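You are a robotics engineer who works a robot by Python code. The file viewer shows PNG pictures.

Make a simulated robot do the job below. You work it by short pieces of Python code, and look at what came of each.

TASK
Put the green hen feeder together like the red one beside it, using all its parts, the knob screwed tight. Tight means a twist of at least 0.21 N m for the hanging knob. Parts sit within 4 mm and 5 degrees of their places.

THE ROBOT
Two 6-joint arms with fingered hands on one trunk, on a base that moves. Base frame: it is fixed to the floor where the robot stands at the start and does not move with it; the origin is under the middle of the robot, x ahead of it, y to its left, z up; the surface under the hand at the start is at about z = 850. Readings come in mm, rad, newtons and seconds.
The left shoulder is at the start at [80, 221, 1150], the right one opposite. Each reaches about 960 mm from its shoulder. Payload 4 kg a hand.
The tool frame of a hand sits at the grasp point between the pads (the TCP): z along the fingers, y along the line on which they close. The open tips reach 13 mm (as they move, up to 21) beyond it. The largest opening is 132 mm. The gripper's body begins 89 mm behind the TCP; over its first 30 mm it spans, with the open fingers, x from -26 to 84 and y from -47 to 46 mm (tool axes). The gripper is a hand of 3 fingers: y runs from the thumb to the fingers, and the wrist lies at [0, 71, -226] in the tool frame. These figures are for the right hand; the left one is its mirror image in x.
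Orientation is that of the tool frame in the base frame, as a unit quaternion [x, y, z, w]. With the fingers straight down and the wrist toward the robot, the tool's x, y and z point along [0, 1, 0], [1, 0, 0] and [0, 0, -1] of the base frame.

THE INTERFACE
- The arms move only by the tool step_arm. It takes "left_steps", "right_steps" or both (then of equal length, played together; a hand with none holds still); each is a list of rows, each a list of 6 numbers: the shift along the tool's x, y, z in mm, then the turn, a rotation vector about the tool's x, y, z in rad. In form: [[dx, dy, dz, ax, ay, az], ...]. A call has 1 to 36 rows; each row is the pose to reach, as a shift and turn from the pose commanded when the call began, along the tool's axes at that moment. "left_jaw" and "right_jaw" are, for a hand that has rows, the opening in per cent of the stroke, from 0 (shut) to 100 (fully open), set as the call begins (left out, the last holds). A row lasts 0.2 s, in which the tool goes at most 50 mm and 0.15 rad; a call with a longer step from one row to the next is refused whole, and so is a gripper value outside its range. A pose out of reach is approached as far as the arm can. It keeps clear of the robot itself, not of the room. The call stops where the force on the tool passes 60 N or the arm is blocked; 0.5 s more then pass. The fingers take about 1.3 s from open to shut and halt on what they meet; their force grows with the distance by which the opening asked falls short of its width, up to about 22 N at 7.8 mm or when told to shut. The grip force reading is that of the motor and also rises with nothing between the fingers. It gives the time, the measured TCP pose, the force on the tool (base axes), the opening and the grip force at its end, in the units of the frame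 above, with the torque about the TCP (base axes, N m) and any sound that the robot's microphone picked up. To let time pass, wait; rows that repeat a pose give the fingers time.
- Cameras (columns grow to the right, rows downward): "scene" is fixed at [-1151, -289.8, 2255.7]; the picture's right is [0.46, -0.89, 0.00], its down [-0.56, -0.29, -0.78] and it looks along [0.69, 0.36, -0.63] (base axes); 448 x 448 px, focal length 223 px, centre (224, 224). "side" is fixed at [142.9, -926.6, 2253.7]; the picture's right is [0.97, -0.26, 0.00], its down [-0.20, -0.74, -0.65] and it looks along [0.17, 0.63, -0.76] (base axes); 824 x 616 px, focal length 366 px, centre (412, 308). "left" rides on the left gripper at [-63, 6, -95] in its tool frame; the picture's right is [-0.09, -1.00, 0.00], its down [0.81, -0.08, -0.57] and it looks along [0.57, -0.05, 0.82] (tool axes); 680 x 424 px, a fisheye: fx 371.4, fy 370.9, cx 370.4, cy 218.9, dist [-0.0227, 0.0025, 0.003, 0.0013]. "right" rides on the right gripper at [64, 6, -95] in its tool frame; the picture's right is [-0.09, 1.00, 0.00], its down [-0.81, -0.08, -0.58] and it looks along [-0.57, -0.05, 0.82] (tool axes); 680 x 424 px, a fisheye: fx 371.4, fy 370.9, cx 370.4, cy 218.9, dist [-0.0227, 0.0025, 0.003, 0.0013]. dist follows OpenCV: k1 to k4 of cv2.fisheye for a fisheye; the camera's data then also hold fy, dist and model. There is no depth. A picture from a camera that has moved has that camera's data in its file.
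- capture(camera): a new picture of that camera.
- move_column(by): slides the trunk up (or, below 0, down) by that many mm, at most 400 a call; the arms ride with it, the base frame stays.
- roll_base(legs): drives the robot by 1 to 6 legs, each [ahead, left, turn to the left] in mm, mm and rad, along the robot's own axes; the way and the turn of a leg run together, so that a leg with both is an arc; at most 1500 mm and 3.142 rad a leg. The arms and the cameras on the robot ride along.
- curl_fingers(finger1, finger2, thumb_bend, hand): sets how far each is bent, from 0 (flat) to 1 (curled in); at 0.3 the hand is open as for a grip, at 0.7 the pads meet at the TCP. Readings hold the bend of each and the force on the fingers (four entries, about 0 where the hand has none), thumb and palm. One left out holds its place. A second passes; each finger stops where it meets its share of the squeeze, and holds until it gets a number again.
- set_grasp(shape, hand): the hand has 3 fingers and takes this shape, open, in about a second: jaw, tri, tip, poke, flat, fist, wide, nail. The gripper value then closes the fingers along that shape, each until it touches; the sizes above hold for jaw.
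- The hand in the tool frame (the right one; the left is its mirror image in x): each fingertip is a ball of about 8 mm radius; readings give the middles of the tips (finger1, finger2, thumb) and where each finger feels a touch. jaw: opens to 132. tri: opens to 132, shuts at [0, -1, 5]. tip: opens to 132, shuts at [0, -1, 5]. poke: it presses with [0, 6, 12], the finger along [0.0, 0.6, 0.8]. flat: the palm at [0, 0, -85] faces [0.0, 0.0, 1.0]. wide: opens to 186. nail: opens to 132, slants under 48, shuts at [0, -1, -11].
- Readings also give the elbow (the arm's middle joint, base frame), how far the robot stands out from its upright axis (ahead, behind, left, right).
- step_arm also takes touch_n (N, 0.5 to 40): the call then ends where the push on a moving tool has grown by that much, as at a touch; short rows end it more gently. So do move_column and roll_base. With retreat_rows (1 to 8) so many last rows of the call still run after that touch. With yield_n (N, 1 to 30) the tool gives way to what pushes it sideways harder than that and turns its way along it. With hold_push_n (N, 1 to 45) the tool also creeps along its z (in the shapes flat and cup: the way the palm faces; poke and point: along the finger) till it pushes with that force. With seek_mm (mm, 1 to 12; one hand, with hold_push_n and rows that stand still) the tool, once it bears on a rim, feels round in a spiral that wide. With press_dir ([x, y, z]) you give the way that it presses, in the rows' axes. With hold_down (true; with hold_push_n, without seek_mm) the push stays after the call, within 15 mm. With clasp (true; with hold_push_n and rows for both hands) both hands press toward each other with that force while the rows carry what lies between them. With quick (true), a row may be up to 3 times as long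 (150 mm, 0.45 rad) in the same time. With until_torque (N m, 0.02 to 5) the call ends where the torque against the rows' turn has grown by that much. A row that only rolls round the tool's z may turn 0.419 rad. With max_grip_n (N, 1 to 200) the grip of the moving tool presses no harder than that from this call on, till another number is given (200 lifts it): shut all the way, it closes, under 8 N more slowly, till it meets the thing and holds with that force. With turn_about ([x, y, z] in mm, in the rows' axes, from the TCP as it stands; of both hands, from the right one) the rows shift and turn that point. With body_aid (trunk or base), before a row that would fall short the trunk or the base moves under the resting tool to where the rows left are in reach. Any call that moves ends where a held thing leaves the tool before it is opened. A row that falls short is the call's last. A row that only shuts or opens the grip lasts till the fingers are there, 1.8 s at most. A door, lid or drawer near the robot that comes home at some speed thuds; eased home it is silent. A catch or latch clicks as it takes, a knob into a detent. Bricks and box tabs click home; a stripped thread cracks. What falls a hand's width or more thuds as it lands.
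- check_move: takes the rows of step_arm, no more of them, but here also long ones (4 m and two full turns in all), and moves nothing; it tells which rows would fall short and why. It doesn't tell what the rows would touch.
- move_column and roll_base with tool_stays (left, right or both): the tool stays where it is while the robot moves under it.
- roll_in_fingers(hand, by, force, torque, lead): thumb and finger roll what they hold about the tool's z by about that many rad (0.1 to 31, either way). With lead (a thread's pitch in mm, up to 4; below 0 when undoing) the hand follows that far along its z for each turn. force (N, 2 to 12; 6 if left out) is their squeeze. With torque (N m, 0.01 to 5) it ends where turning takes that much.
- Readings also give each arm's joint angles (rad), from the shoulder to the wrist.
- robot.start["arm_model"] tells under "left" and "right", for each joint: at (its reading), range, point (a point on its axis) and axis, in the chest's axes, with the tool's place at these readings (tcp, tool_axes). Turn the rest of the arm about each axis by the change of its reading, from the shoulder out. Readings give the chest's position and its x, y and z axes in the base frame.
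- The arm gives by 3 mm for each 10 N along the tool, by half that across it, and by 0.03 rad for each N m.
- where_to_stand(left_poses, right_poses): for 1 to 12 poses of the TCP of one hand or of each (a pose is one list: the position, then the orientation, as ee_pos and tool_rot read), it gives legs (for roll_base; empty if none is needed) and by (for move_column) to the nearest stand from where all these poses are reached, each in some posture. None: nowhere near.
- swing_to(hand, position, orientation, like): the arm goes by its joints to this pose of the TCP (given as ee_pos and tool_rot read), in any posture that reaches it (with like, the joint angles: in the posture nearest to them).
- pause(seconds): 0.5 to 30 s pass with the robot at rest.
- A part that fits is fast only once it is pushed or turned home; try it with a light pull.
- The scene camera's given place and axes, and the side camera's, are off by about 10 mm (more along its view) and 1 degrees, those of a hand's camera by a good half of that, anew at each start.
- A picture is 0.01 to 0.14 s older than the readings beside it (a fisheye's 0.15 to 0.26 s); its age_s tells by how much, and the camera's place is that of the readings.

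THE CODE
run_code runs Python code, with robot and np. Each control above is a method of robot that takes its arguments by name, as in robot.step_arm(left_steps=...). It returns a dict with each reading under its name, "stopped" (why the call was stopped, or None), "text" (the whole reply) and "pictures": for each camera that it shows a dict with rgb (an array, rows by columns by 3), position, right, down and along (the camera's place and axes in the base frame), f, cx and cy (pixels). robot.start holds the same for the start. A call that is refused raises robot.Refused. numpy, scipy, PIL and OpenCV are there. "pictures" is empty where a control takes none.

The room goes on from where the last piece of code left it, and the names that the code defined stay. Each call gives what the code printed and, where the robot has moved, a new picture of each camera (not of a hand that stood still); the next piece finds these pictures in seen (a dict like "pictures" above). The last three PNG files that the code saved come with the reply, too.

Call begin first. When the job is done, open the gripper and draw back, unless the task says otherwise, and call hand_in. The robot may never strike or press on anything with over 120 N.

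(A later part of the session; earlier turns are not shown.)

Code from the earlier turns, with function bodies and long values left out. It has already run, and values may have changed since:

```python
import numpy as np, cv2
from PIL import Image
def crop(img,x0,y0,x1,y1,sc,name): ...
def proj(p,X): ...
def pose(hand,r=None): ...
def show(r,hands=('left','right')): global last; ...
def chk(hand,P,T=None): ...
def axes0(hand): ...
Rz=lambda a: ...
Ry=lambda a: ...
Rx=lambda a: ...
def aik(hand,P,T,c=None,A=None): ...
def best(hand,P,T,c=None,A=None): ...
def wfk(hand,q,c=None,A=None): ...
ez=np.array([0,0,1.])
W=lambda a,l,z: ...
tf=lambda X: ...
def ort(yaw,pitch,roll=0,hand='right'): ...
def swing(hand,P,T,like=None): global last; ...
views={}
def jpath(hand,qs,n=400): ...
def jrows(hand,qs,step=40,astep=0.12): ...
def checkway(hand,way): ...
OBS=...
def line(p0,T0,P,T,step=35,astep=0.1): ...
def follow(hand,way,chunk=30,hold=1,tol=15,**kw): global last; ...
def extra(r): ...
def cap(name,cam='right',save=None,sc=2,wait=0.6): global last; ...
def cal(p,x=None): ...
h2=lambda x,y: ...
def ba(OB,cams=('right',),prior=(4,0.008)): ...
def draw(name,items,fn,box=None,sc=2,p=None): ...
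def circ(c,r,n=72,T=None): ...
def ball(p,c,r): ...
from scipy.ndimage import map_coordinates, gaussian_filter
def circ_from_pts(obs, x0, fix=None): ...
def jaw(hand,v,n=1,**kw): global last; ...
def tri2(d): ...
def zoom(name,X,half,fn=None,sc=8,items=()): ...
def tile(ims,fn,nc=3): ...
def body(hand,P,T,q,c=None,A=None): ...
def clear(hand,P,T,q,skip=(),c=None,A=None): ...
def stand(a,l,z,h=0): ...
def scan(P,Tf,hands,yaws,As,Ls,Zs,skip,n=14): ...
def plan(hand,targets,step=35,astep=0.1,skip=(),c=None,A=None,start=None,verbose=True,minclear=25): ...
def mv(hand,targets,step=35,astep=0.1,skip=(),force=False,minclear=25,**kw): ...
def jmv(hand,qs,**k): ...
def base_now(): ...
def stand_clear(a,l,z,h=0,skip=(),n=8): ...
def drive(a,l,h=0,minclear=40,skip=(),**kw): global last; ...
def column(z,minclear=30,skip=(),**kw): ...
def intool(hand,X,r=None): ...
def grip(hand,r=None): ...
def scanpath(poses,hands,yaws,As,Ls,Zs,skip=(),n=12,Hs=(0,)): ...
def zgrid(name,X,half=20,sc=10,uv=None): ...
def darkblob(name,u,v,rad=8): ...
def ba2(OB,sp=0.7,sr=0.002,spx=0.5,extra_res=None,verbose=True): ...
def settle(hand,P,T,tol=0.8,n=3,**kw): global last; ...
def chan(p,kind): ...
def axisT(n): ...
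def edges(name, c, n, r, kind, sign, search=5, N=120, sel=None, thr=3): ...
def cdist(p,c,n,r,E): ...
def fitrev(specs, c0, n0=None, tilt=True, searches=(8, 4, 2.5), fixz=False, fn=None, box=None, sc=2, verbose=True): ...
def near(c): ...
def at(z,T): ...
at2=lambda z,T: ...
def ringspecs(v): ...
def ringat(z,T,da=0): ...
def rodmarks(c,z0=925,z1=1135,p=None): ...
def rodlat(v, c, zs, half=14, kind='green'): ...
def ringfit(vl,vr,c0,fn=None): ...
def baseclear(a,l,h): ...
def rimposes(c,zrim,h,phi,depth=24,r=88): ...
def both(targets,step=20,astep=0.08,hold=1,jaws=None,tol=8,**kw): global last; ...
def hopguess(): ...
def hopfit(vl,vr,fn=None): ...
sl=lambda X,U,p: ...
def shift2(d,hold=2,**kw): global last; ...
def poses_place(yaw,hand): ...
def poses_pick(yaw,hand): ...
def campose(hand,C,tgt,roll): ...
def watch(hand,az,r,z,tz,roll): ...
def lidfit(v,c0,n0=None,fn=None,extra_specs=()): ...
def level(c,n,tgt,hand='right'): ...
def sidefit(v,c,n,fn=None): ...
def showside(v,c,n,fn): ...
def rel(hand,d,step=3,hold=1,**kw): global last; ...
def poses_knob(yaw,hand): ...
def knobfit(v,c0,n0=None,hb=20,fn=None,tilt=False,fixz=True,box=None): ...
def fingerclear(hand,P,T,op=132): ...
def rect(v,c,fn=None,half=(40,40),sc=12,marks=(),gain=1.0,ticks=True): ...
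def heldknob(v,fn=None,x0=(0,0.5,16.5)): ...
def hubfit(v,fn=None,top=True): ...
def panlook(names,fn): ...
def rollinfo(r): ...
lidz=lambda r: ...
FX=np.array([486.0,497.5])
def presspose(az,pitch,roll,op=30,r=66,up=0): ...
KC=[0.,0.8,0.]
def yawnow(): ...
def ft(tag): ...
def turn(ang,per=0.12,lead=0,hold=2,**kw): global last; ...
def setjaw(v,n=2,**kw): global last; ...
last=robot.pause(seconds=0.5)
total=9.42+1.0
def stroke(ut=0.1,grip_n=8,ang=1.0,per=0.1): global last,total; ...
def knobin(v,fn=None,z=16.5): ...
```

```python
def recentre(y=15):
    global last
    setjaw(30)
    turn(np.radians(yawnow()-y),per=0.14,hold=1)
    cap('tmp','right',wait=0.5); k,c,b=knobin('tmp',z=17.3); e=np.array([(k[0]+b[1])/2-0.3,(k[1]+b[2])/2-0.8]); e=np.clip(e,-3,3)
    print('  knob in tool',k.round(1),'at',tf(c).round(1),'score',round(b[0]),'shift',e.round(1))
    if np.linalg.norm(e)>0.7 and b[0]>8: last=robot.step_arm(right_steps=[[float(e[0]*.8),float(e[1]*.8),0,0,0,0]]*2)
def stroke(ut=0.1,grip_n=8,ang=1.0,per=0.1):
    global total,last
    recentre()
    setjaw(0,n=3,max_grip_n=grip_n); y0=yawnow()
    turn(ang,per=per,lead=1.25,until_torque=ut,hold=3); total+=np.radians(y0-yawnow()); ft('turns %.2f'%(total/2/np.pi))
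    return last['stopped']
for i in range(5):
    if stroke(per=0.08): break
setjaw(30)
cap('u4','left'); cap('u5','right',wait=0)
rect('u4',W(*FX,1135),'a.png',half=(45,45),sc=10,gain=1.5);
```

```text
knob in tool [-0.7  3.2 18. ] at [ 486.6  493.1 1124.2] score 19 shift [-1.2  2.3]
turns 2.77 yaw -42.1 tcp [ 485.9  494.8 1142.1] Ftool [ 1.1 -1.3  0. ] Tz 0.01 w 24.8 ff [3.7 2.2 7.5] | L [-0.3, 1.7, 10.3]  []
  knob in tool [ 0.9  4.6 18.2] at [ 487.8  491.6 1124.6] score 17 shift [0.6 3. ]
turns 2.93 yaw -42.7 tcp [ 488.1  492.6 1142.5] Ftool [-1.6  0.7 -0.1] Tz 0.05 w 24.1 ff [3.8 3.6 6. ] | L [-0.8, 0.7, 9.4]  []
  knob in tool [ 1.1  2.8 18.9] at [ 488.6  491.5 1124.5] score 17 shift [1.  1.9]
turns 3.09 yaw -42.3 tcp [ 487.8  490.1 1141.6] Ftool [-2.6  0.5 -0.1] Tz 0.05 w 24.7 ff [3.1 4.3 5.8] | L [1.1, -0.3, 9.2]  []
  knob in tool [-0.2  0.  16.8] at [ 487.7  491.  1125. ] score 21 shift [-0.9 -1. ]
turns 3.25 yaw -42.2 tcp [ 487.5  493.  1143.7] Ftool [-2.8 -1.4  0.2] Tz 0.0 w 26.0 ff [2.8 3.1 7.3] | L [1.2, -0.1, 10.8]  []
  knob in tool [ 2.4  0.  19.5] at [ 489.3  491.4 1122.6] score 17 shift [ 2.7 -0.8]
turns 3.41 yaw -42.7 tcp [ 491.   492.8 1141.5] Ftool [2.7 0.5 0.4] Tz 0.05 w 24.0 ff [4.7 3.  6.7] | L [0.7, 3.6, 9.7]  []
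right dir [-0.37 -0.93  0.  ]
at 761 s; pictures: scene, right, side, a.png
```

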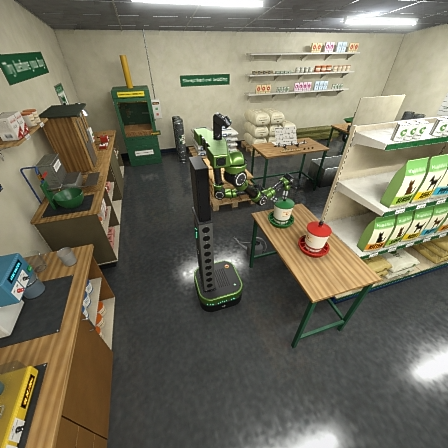

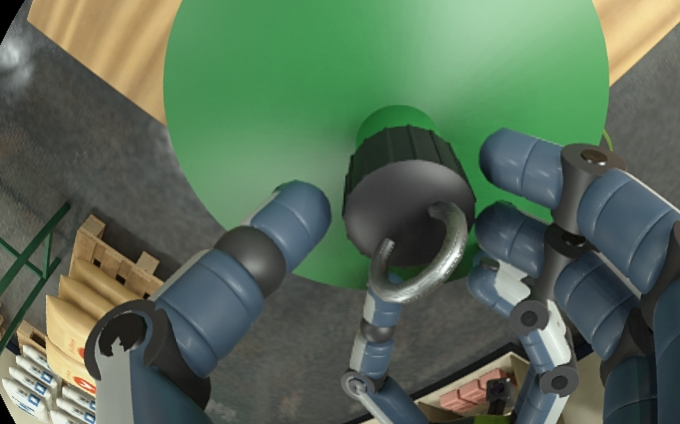

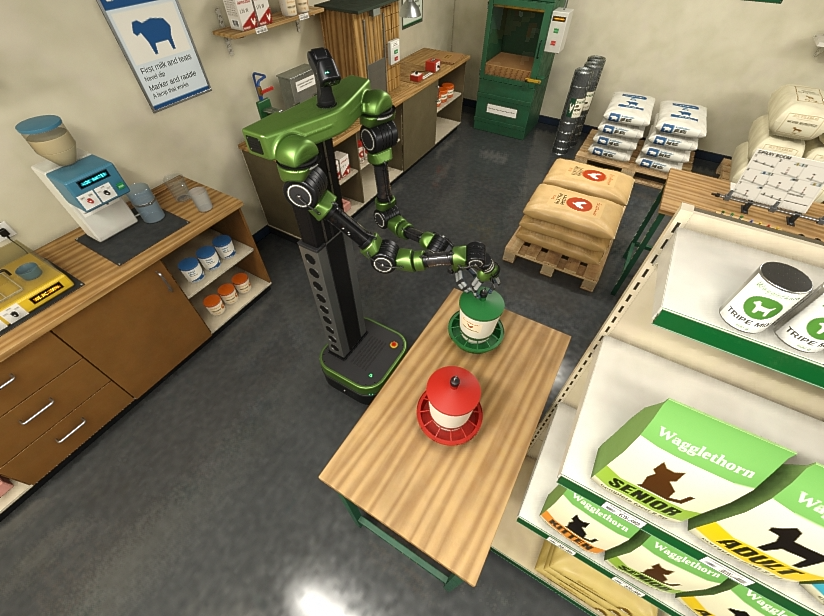

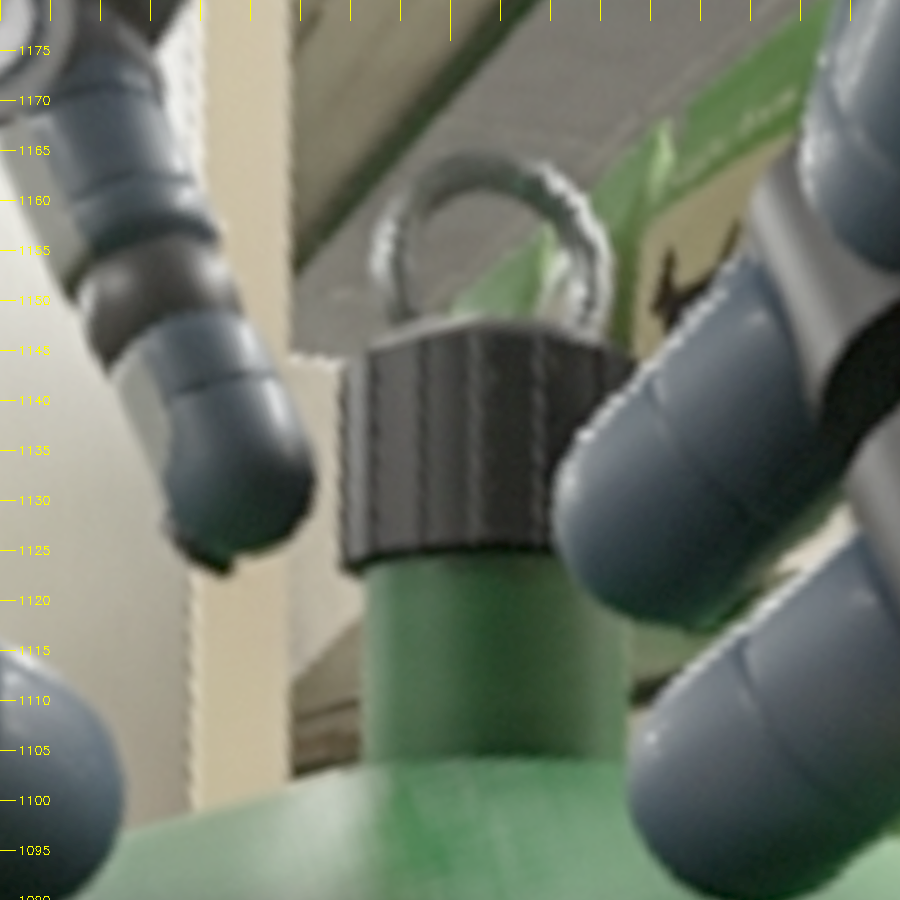

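```python
for i in range(5):
    if stroke(per=0.06,grip_n=10): break
Tz=[]
for i in range(4):
    last=robot.pause(seconds=0.5); Tz.append(last['right_ft_torque'][2])
print(Tz); grip('right'); grip('left')
cap('u6','left',wait=0); cap('u7','right',wait=0)
rect('u6',W(*FX,1135),'a.png',half=(45,45),sc=10,gain=1.5);
```

```text
knob in tool [ 0.7  4.7 18.8] at [ 490.4  488.7 1123. ] score 16 shift [0.5 3. ]
turns 3.57 yaw -42.2 tcp [ 489.6  490.3 1141.5] Ftool [ 2.5 -0.9 -0.1] Tz 0.02 w 24.6 ff [5.  4.5 9.1] | L [-0.9, 2.3, 10.2]  []
  knob in tool [-1.   3.3 17.4] at [ 490.6  487.  1125. ] score 19 shift [-1.6  2.4]
turns 3.73 yaw -42.2 tcp [ 490.5  488.6 1139.5] Ftool [ 1.4 -1.   0.2] Tz 0.07 w 22.8 ff [6.8 3.8 9.9] | L [-0.3, 1.3, 9.4]  []
  knob in tool [-0.2  4.5 18.1] at [ 489.4  483.3 1123.6] score 18 shift [-0.4  3. ]
turns 3.89 yaw -42.1 tcp [ 488.7  485.3 1141.3] Ftool [ 1.  -1.1 -0.3] Tz 0.01 w 23.2 ff [ 6.   4.4 10.3] | L [0.4, 2.5, 10.3]  []
  knob in tool [ 0.3  1.4 17.8] at [ 490.7  484.4 1123.9] score 17 shift [0.1 0.4]
turns 4.05 yaw -42.1 tcp [ 490.3  486.  1141.8] Ftool [ 0.6 -1.8 -0.1] Tz 0.02 w 22.5 ff [ 4.7  4.  10.3] | L [0.2, -0.4, 9.3]  []
  knob in tool [-0.9  5.6 17.5] at [ 489.7  481.3 1123.4] score 19 shift [-1.2  3. ]
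turns 4.20 yaw -42.4 tcp [ 490.5  484.7 1140.7] Ftool [ 1.1 -2.1  0.2] Tz 0.06 w 23.6 ff [4.6 2.3 9.2] | L [0.1, 1.9, 10.7]  []
[0.07, 0.08, 0.06, 0.07]
right w 23.6 g 9.8 tips [[12.1, 20.8, 5.2], [-11.3, 15.9, 4.8], [-0.1, -20.9, 3.7]] ff [4.6, 2.5, 0.0, 0.0, 9.3, 0.0] touch [[10.9, 14.7, 5.3], [-7.9, 10.8, 4.1], [0.8, -14.4, 3.2]] F [1.94, -0.55, 0.02] T [-0.01, 0.01, 0.07]
left w 33.0 g 0.1 tips [[-11.7, 23.9, 4.8], [12.2, 24.3, 4.5], [0.2, -24.3, 3.6]] ff [1.0, 0.0, 0.1, 0.0, 7.8, 0.0] touch [[-16.1, 21.9, 13.9], None, [-5.2, -26.4, 14.5]] F [0.0, 1.25, 9.46] T [-0.01, -0.19, 0.01]
right dir [-0.38 -0.93  0.  ]
at 817 s; pictures: scene, right, side, a.png
```

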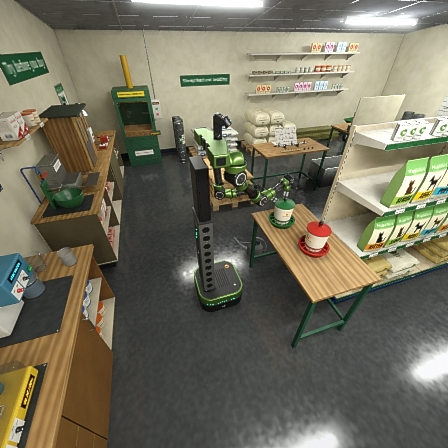

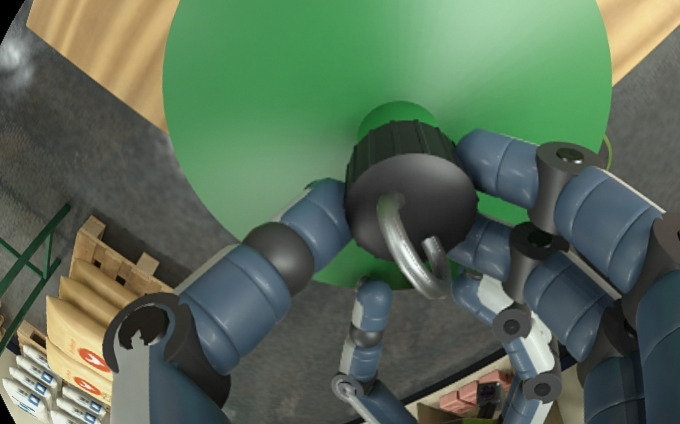

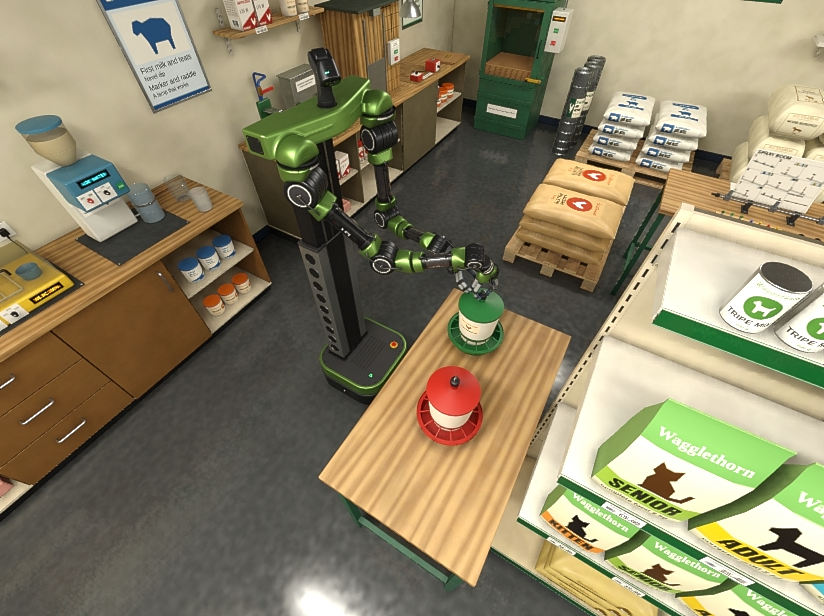

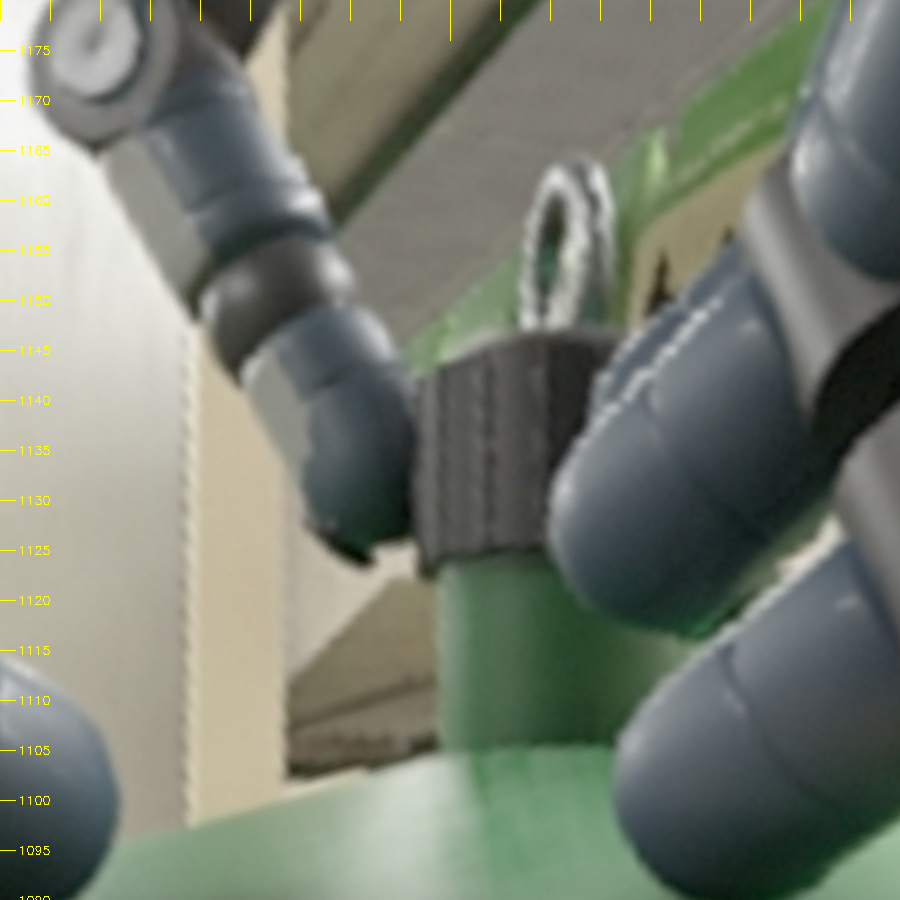

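```python
setjaw(32)
turn(np.radians(yawnow()+10),per=0.14,hold=1)
rel('left',ez*14,step=4)
cap('u8','left'); cap('u9','right',wait=0)
k,c,b=knobin('u9',z=17.3); print(k,tf(c),b)
hc,hn=fitrev([('u9',-43.3,96,'green',-1,lambda X,U,p:(U[1]<150 and (U[1]<125 or U[0]<300))),('u9',-18.5,14,'lum',1,lambda X,U,p:U[1]<124)],W(*tf(c)[:2],1124),searches=(8,3),tilt=False)
FX=(tf(c)[:2]+tf(hc)[:2])/2; ROD=FX.copy(); print(FX)
for k_ in('green','rod','pan','collar'): OBS[k_]=(FX[0],FX[1])+OBS[k_][2:]
rect('u8',W(*FX,1130),'a.png',half=(45,45),sc=10,gain=1.5);
r=robot.capture(camera='side'); crop(r['pictures']['side']['rgb'],410,270,530,450,6,'b.png')
```

```text
t 821.4 stopped None base [178.4, 457.3, -0.793] chest z 1579.6
  left [675.9, 65.4, 1112.5] [0.747, -0.437, 0.351, 0.357] F [0.2, -0.8, 0.1] T [0.0, 0.02, 0.03] w 31.3 g 0.1 q [-0.3, -0.04, 0.0, 1.834, -0.614, -0.96, -1.021]
[ 427.16  527.87 1112.5 ] []
[ 1.76  2.99 17.36] [ 490.96  480.53 1123.32] (np.float64(21.067761829113543), np.float64(1.5), np.float64(3.0))
fit c [ 492.86  479.7  1124.48] tilt deg (a,l) [0. 0.] n [24, 37] med res 0.18
[491.91 480.11]
right dir [-0.44 -0.9   0.  ]
at 822 s; pictures: scene, right, left, side, a.png, b.png
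```

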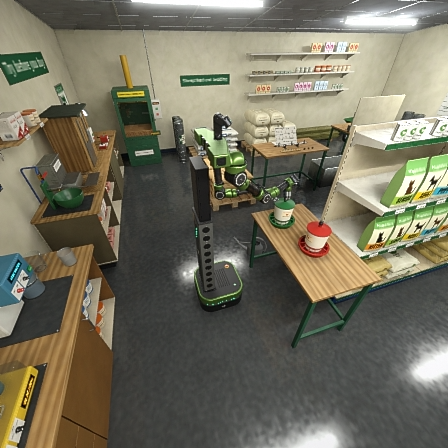

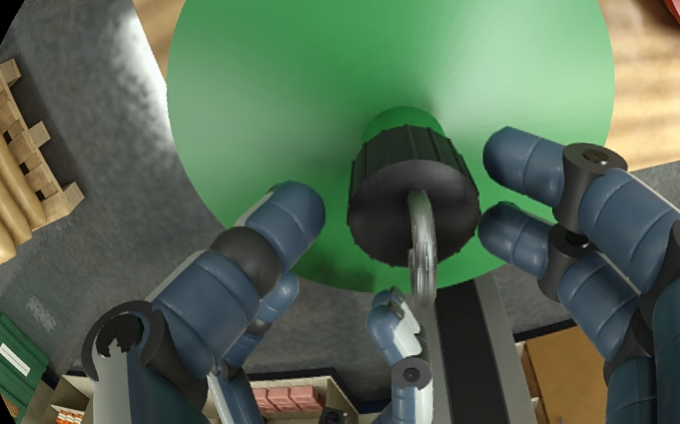

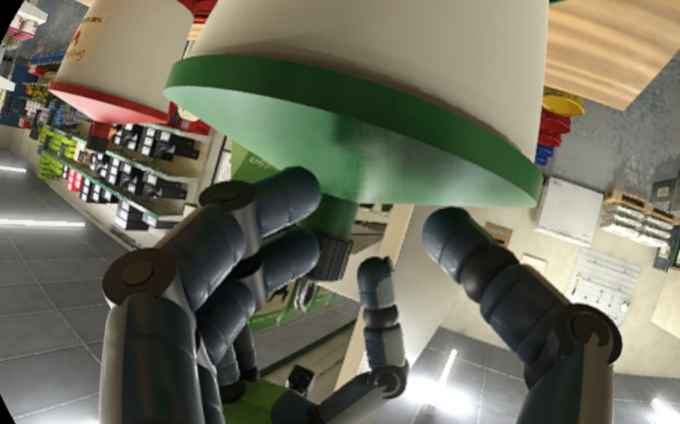

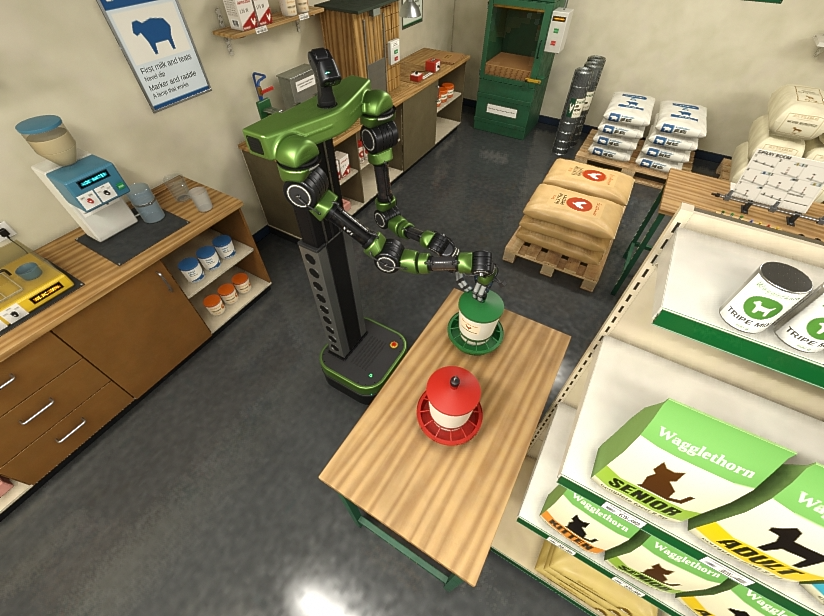

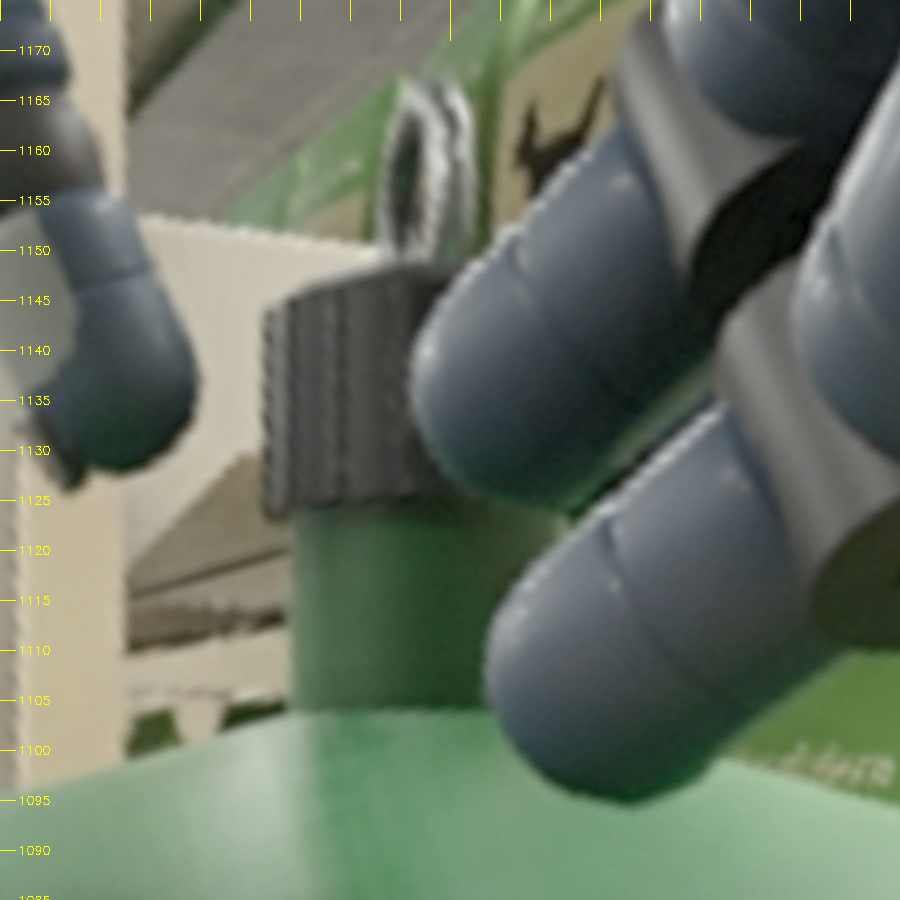

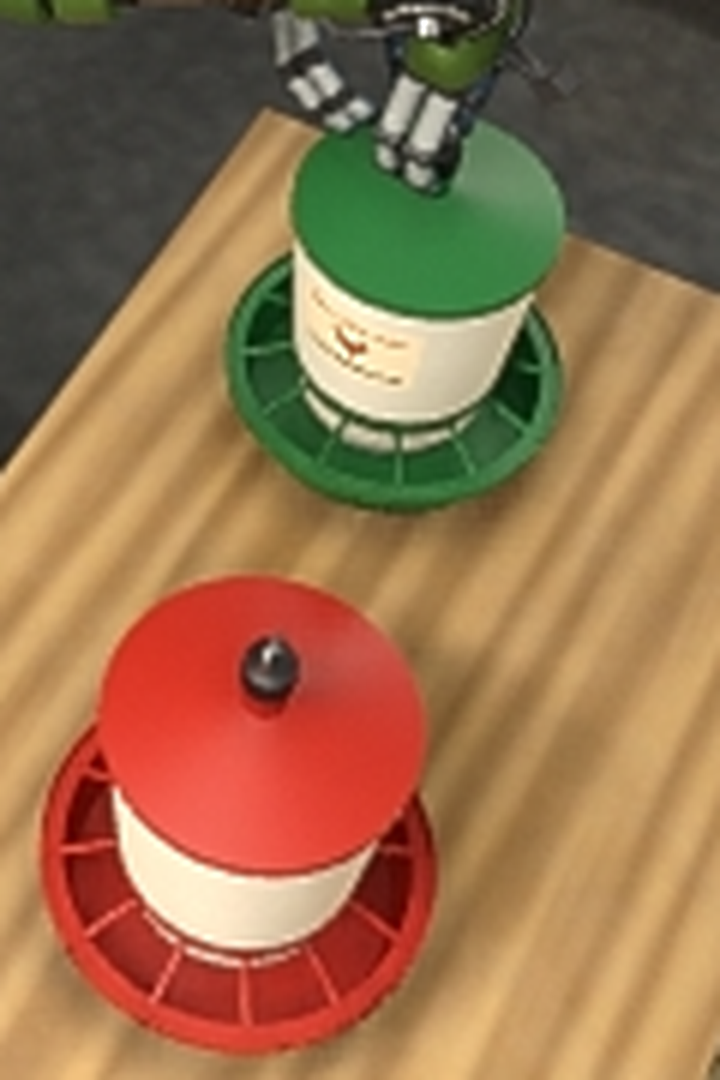

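```python
Pp,Tp,rr,g=presspose(150,3,166,op=32,r=54,up=14); print(tf(Pp),rr,g)
P,T=pose('left')
mv('left',[(P+ez*8,T),(Pp+ez*6,Tp),(Pp,Tp)],step=10,astep=0.06,minclear=25,touch_n=3)
r=rel('left',-ez*22,step=2,touch_n=2.5)
P,T=pose('left'); pd=(T.T@-ez).tolist()
r=robot.step_arm(left_steps=[[0]*6]*12,hold_push_n=16,press_dir=pd,hold_down=True); last=r; show(r,('left',)); print(extra(r))
cap('x1','left',save='a.png'); cap('x2','right',wait=0); grip('left'); print(tf(pose('left')[0]))
print(knobin('x2',z=17.3))
```

```text
[ 438.22  511.11 1119.1 ] [59.68 63.01 62.32] [22.41  0.15  0.  ]
plan left n 10 ok True margin 0.72 jump 0.18 clear (35, 'cam', 'green') q [-0.31 -0.09  0.    1.61 -1.25 -0.5  -0.1 ]
t 824.6 stopped None base [178.4, 457.3, -0.793] chest z 1579.7
  left [670.6, 45.0, 1118.5] [0.625, -0.372, 0.489, 0.482] F [-0.5, 0.2, 0.4] T [0.02, 0.01, 0.01] w 31.2 g 0.2 q [-0.321, -0.091, 0.0, 1.62, -1.239, -0.51, -0.12]
t 827.0 stopped stopped in row 9 (left hand): the force on the tool changed by as much as was asked; the commanded pose now lies on the row's line, as far along as the tool got base [178.4, 457.3, -0.793] chest z 1579.6
  left [673.2, 43.6, 1106.0] [0.625, -0.372, 0.489, 0.482] F [0.5, 0.9, 0.5] T [-0.02, -0.02, -0.01] w 32.7 g 0.1 q [-0.319, -0.084, 0.0, 1.576, -1.304, -0.497, -0.049]
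[ 440.82  510.66 1106.  ] ["stopped in row 9 (left hand): the force on the tool changed by as much as was asked; the commanded pose now lies on the row's line, as far along as the tool got"]
t 830.0 stopped None base [178.4, 457.3, -0.793] chest z 1578.9
  left [672.7, 44.6, 1104.3] [0.615, -0.372, 0.497, 0.486] F [-0.8, 2.9, 16.8] T [-0.04, -0.39, 0.05] w 31.9 g 0.1 q [-0.314, -0.079, 0.0, 1.546, -1.395, -0.478, 0.045]
["left joints allow a turn about the tool's z of: [1.047, -4.538]"]
left w 31.2 g 0.1 tips [[-12.6, 24.5, 4.7], [12.2, 24.3, 4.5], [0.5, -25.8, 3.4]] ff [0.1, 0.0, 0.0, 0.0, 15.9, 0.0] touch [None, None, [-5.2, -25.7, 14.2]] F [-2.02, 3.13, 16.14] T [-0.04, -0.41, 0.01]
[ 439.4   511.22 1104.3 ]
(array([ 2.09,  3.19, 18.17]), array([ 686.12,  -14.39, 1122.91]), (np.float64(20.852948018627572), np.float64(2.5), np.float64(3.0)))
at 831 s; pictures: scene, left, side, a.png
```

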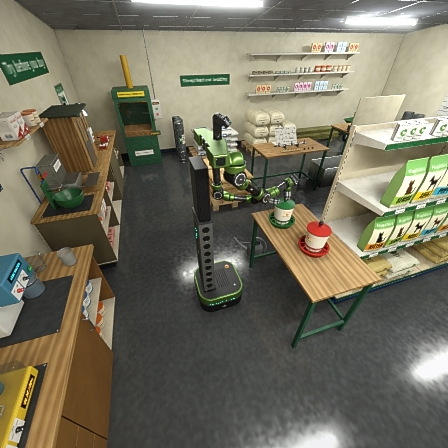

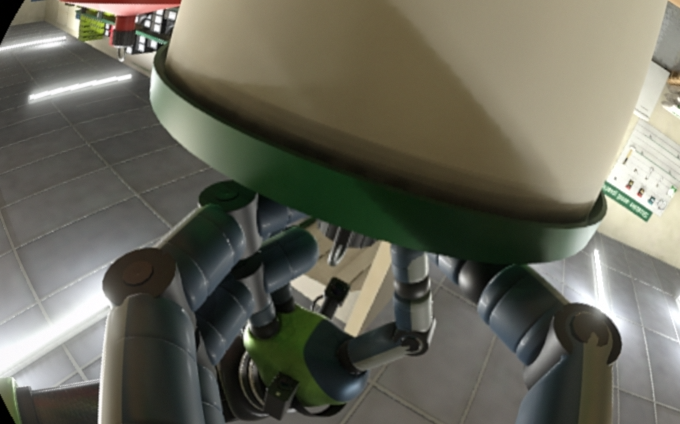

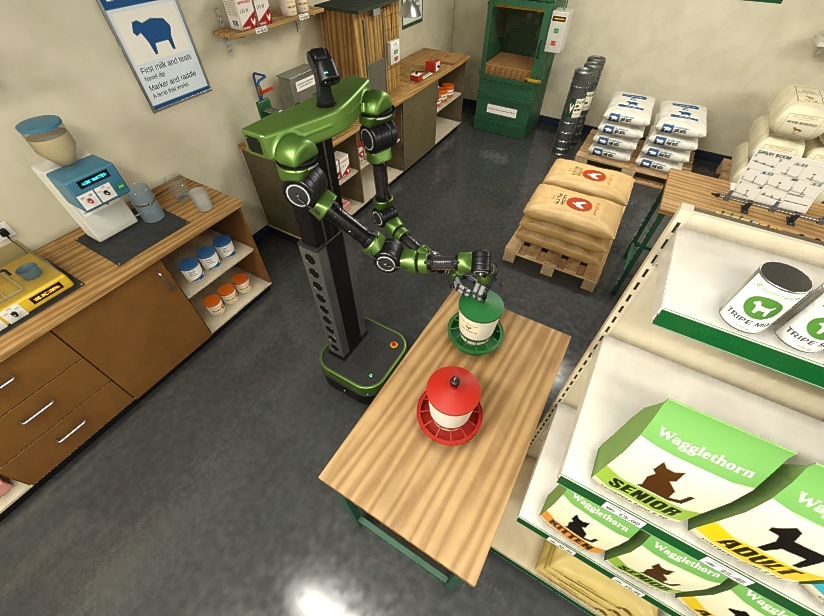

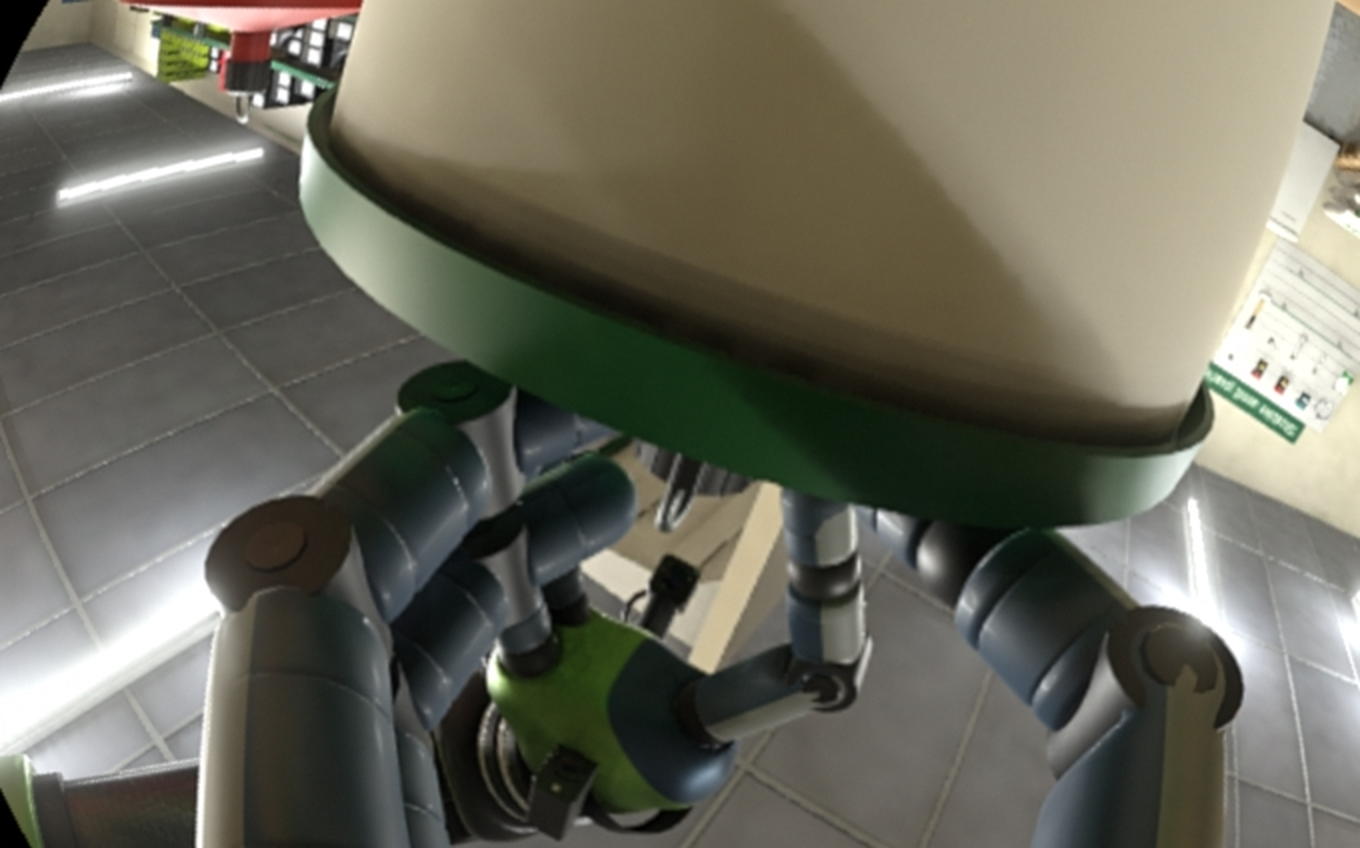

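```python
def tz(n=5):
    global last
    v=[]
    for i in range(n):
        last=robot.pause(seconds=0.5); v.append(last['right_ft_torque'][2])
    return np.round(np.mean(v),3),v
recentre(12); 
cap('tmp','right',wait=0.5); print(knobin('tmp',z=17.3)); print('free',tz())
setjaw(0,n=5,max_grip_n=20); last=robot.pause(seconds=0.8); ft('shut'); grip('right'); cap('x3','right',wait=0); y0=yawnow()
turn(0.9,per=0.03,lead=1.25,until_torque=0.2,hold=3); ft('turn'); print(y0-yawnow(),tz(3))
cap('x4','right',wait=0); grip('right'); grip('left')
Image.fromarray(np.hstack([cv2.resize(views[n_]['rgb'][90:340,300:540],None,fx=3,fy=3,interpolation=cv2.INTER_CUBIC) for n_ in ('x3','x4')])).save('a.png')
```

```text
knob in tool [ 1.2  5.9 18. ] at [ 491.7  478.8 1123.8] score 18 shift [1.1 3. ]
(array([-0.76,  1.65, 17.61]), array([ 686.68,  -14.32, 1123.38]), (np.float64(19.223261869001565), np.float64(-1.0), np.float64(1.5)))
free (np.float64(0.004), [-0.02, 0.01, 0.01, 0.03, -0.01])
shut yaw 11.7 tcp [ 490.4  481.  1141.1] Ftool [-1.1 -2.7 -0.1] Tz 0.0 w 23.4 ff [ 7.9  8.6 19.2] | L [-3.7, 2.7, 16.0]  []
right w 23.4 g 19.8 tips [[11.6, 20.3, 5.1], [-11.2, 16.8, 5.0], [-0.6, -19.5, 3.1]] ff [7.9, 8.6, 0.0, 0.1, 19.2, 0.1] touch [[7.9, 16.0, 5.3], [-8.3, 13.4, 4.9], [-0.1, -13.8, 3.0]] F [0.58, 2.82, 0.13] T [-0.01, 0.03, 0.0]
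turn yaw -39.2 tcp [ 492.6  481.3 1142.5] Ftool [ 1.1 -3.  -0.1] Tz 0.21 w 23.3 ff [11.5  7.3 19.6] | L [-0.1, 0.2, 14.8]  []
50.90681233829987 (np.float64(0.207), [0.22, 0.19, 0.21])
right w 23.3 g 19.9 tips [[11.6, 20.3, 5.1], [-11.2, 16.8, 5.0], [-0.6, -19.5, 3.1]] ff [11.5, 7.4, 0.0, 0.0, 19.5, 0.1] touch [[7.9, 16.2, 5.5], [-8.0, 12.6, 5.3], [0.0, -13.8, 2.4]] F [2.57, -0.68, -0.08] T [-0.01, 0.04, 0.21]
left w 32.0 g 0.0 tips [[-12.6, 24.5, 4.7], [12.2, 24.3, 4.5], [0.5, -25.8, 3.4]] ff [0.0, 0.0, 0.1, 0.0, 14.9, 0.0] touch [None, None, [-5.3, -27.1, 13.9]] F [-0.01, 0.19, 15.84] T [-0.06, -0.44, -0.01]
at 851 s; pictures: scene, right, side, a.png
```

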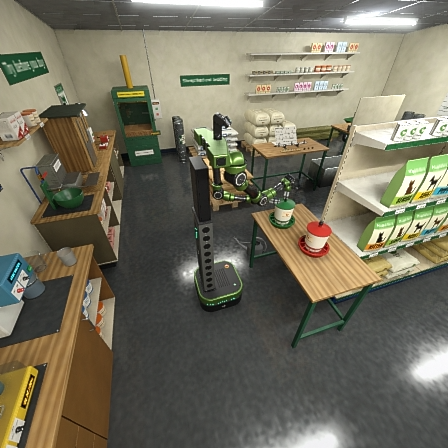

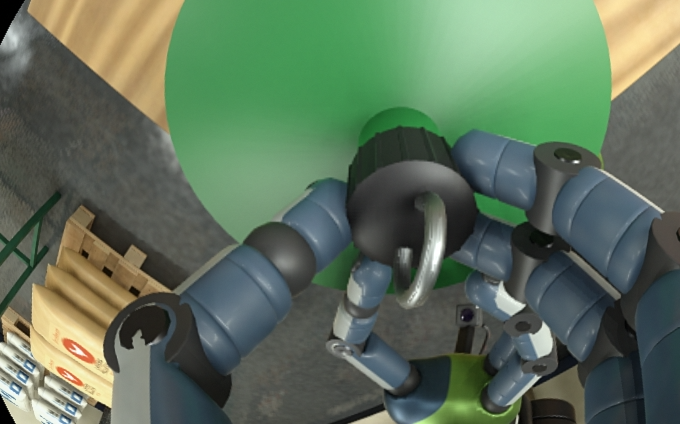

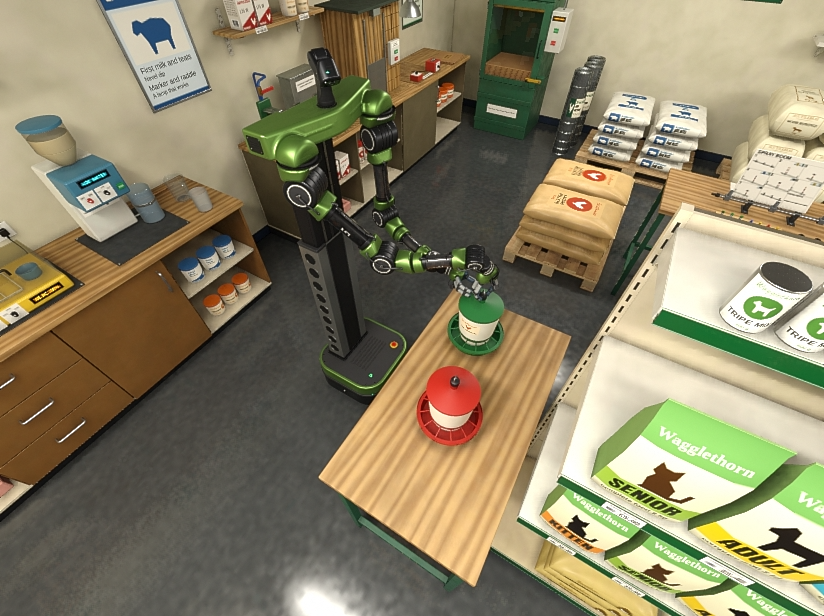

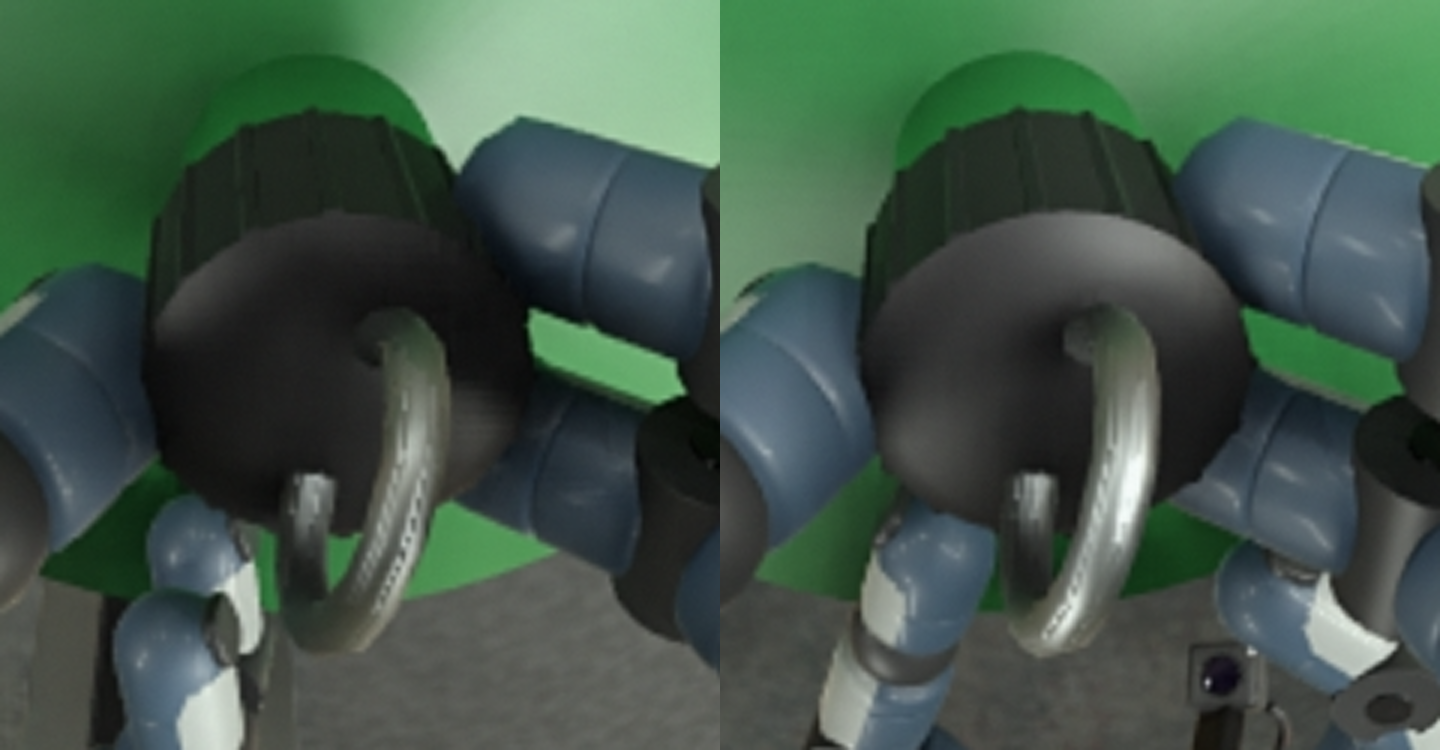

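```python
side0=robot.capture(camera='side')['pictures']['side']['rgb']
turn(-0.03,per=0.03,hold=1)
recentre(8)
setjaw(0,n=5,max_grip_n=20); last=robot.pause(seconds=0.8); ft('shut'); cap('x5','right',wait=0); y0=yawnow()
for i in range(8):
    turn(0.11,per=0.03,lead=1.25,hold=2); m,v=tz(3); print('turned %.2f rad'%np.radians(y0-yawnow()),m,v,'F',last['right_mean force'],'L',last['left_mean force'],[l for l in extra(last) if 'joints allow' not in l])
    if m>=0.29: break
cap('x6','right',wait=0); grip('right'); grip('left')
side1=robot.capture(camera='side')['pictures']['side']['rgb']
Image.fromarray(np.hstack([cv2.resize(views[n_]['rgb'][90:340,300:540],None,fx=3,fy=3,interpolation=cv2.INTER_CUBIC) for n_ in ('x5','x6')])).save('a.png')
Image.fromarray(np.hstack([cv2.resize(s[280:365,435:520],None,fx=8,fy=8,interpolation=cv2.INTER_CUBIC) for s in (side0,side1)])).save('b.png')
```

```text
knob in tool [ 0.7  4.7 17.4] at [ 492.2  478.2 1122.6] score 17 shift [0.3 3. ]
shut yaw 8.3 tcp [ 492.   478.  1139.8] Ftool [-0.3 -0.6 -0. ] Tz 0.01 w 23.8 ff [ 5.5  6.3 12.2] | L [0.5, 0.2, 15.7]  []
turned 0.10 rad 0.19 [0.21, 0.18, 0.18] F [-0.66, 0.6, -0.05] L [1.19, 0.74, 16.58] []
turned 0.21 rad 0.233 [0.23, 0.24, 0.23] F [-0.34, 1.73, -0.14] L [0.92, 0.3, 16.14] []
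turned 0.32 rad 0.217 [0.22, 0.23, 0.2] F [-0.73, 3.49, -0.12] L [1.51, -0.89, 15.99] []
turned 0.44 rad 0.113 [0.24, -0.06, 0.16] F [-3.57, 3.06, 1.7] L [2.08, 0.42, 13.45] []
turned 0.44 rad 0.0 [-0.02, -0.01, 0.03] F [0.0, 0.38, -0.05] L [0.24, 0.17, 0.27] []
turned 0.55 rad -0.003 [-0.01, 0.0, 0.0] F [0.14, -0.14, -0.1] L [-0.09, -0.25, -0.07] []
turned 0.66 rad 0.003 [0.03, -0.01, -0.01] F [-0.13, 0.06, 0.39] L [-0.07, 0.08, -0.04] []
turned 0.77 rad -0.017 [-0.02, -0.02, -0.01] F [-0.32, -0.25, 0.16] L [-0.05, -0.18, 0.29] []
right w 0.3 g 19.9 tips [[11.9, 0.4, 3.8], [-11.7, 0.7, 2.7], [0.5, 0.3, 1.4]] ff [0.0, 0.0, 0.0, 0.0, 0.1, 0.0] touch None F [-0.32, -0.25, 0.16] T [-0.01, -0.01, -0.01]
left w 33.4 g 0.0 tips [[-12.1, 24.3, 5.4], [12.2, 24.3, 4.5], [-0.8, -25.4, 4.3]] ff [0.0, 0.0, 0.0, 0.0, 0.0, 0.0] touch None F [-0.05, -0.18, 0.29] T [0.04, 0.03, -0.03]
at 893 s; pictures: scene, right, left, side, a.png, b.png
```

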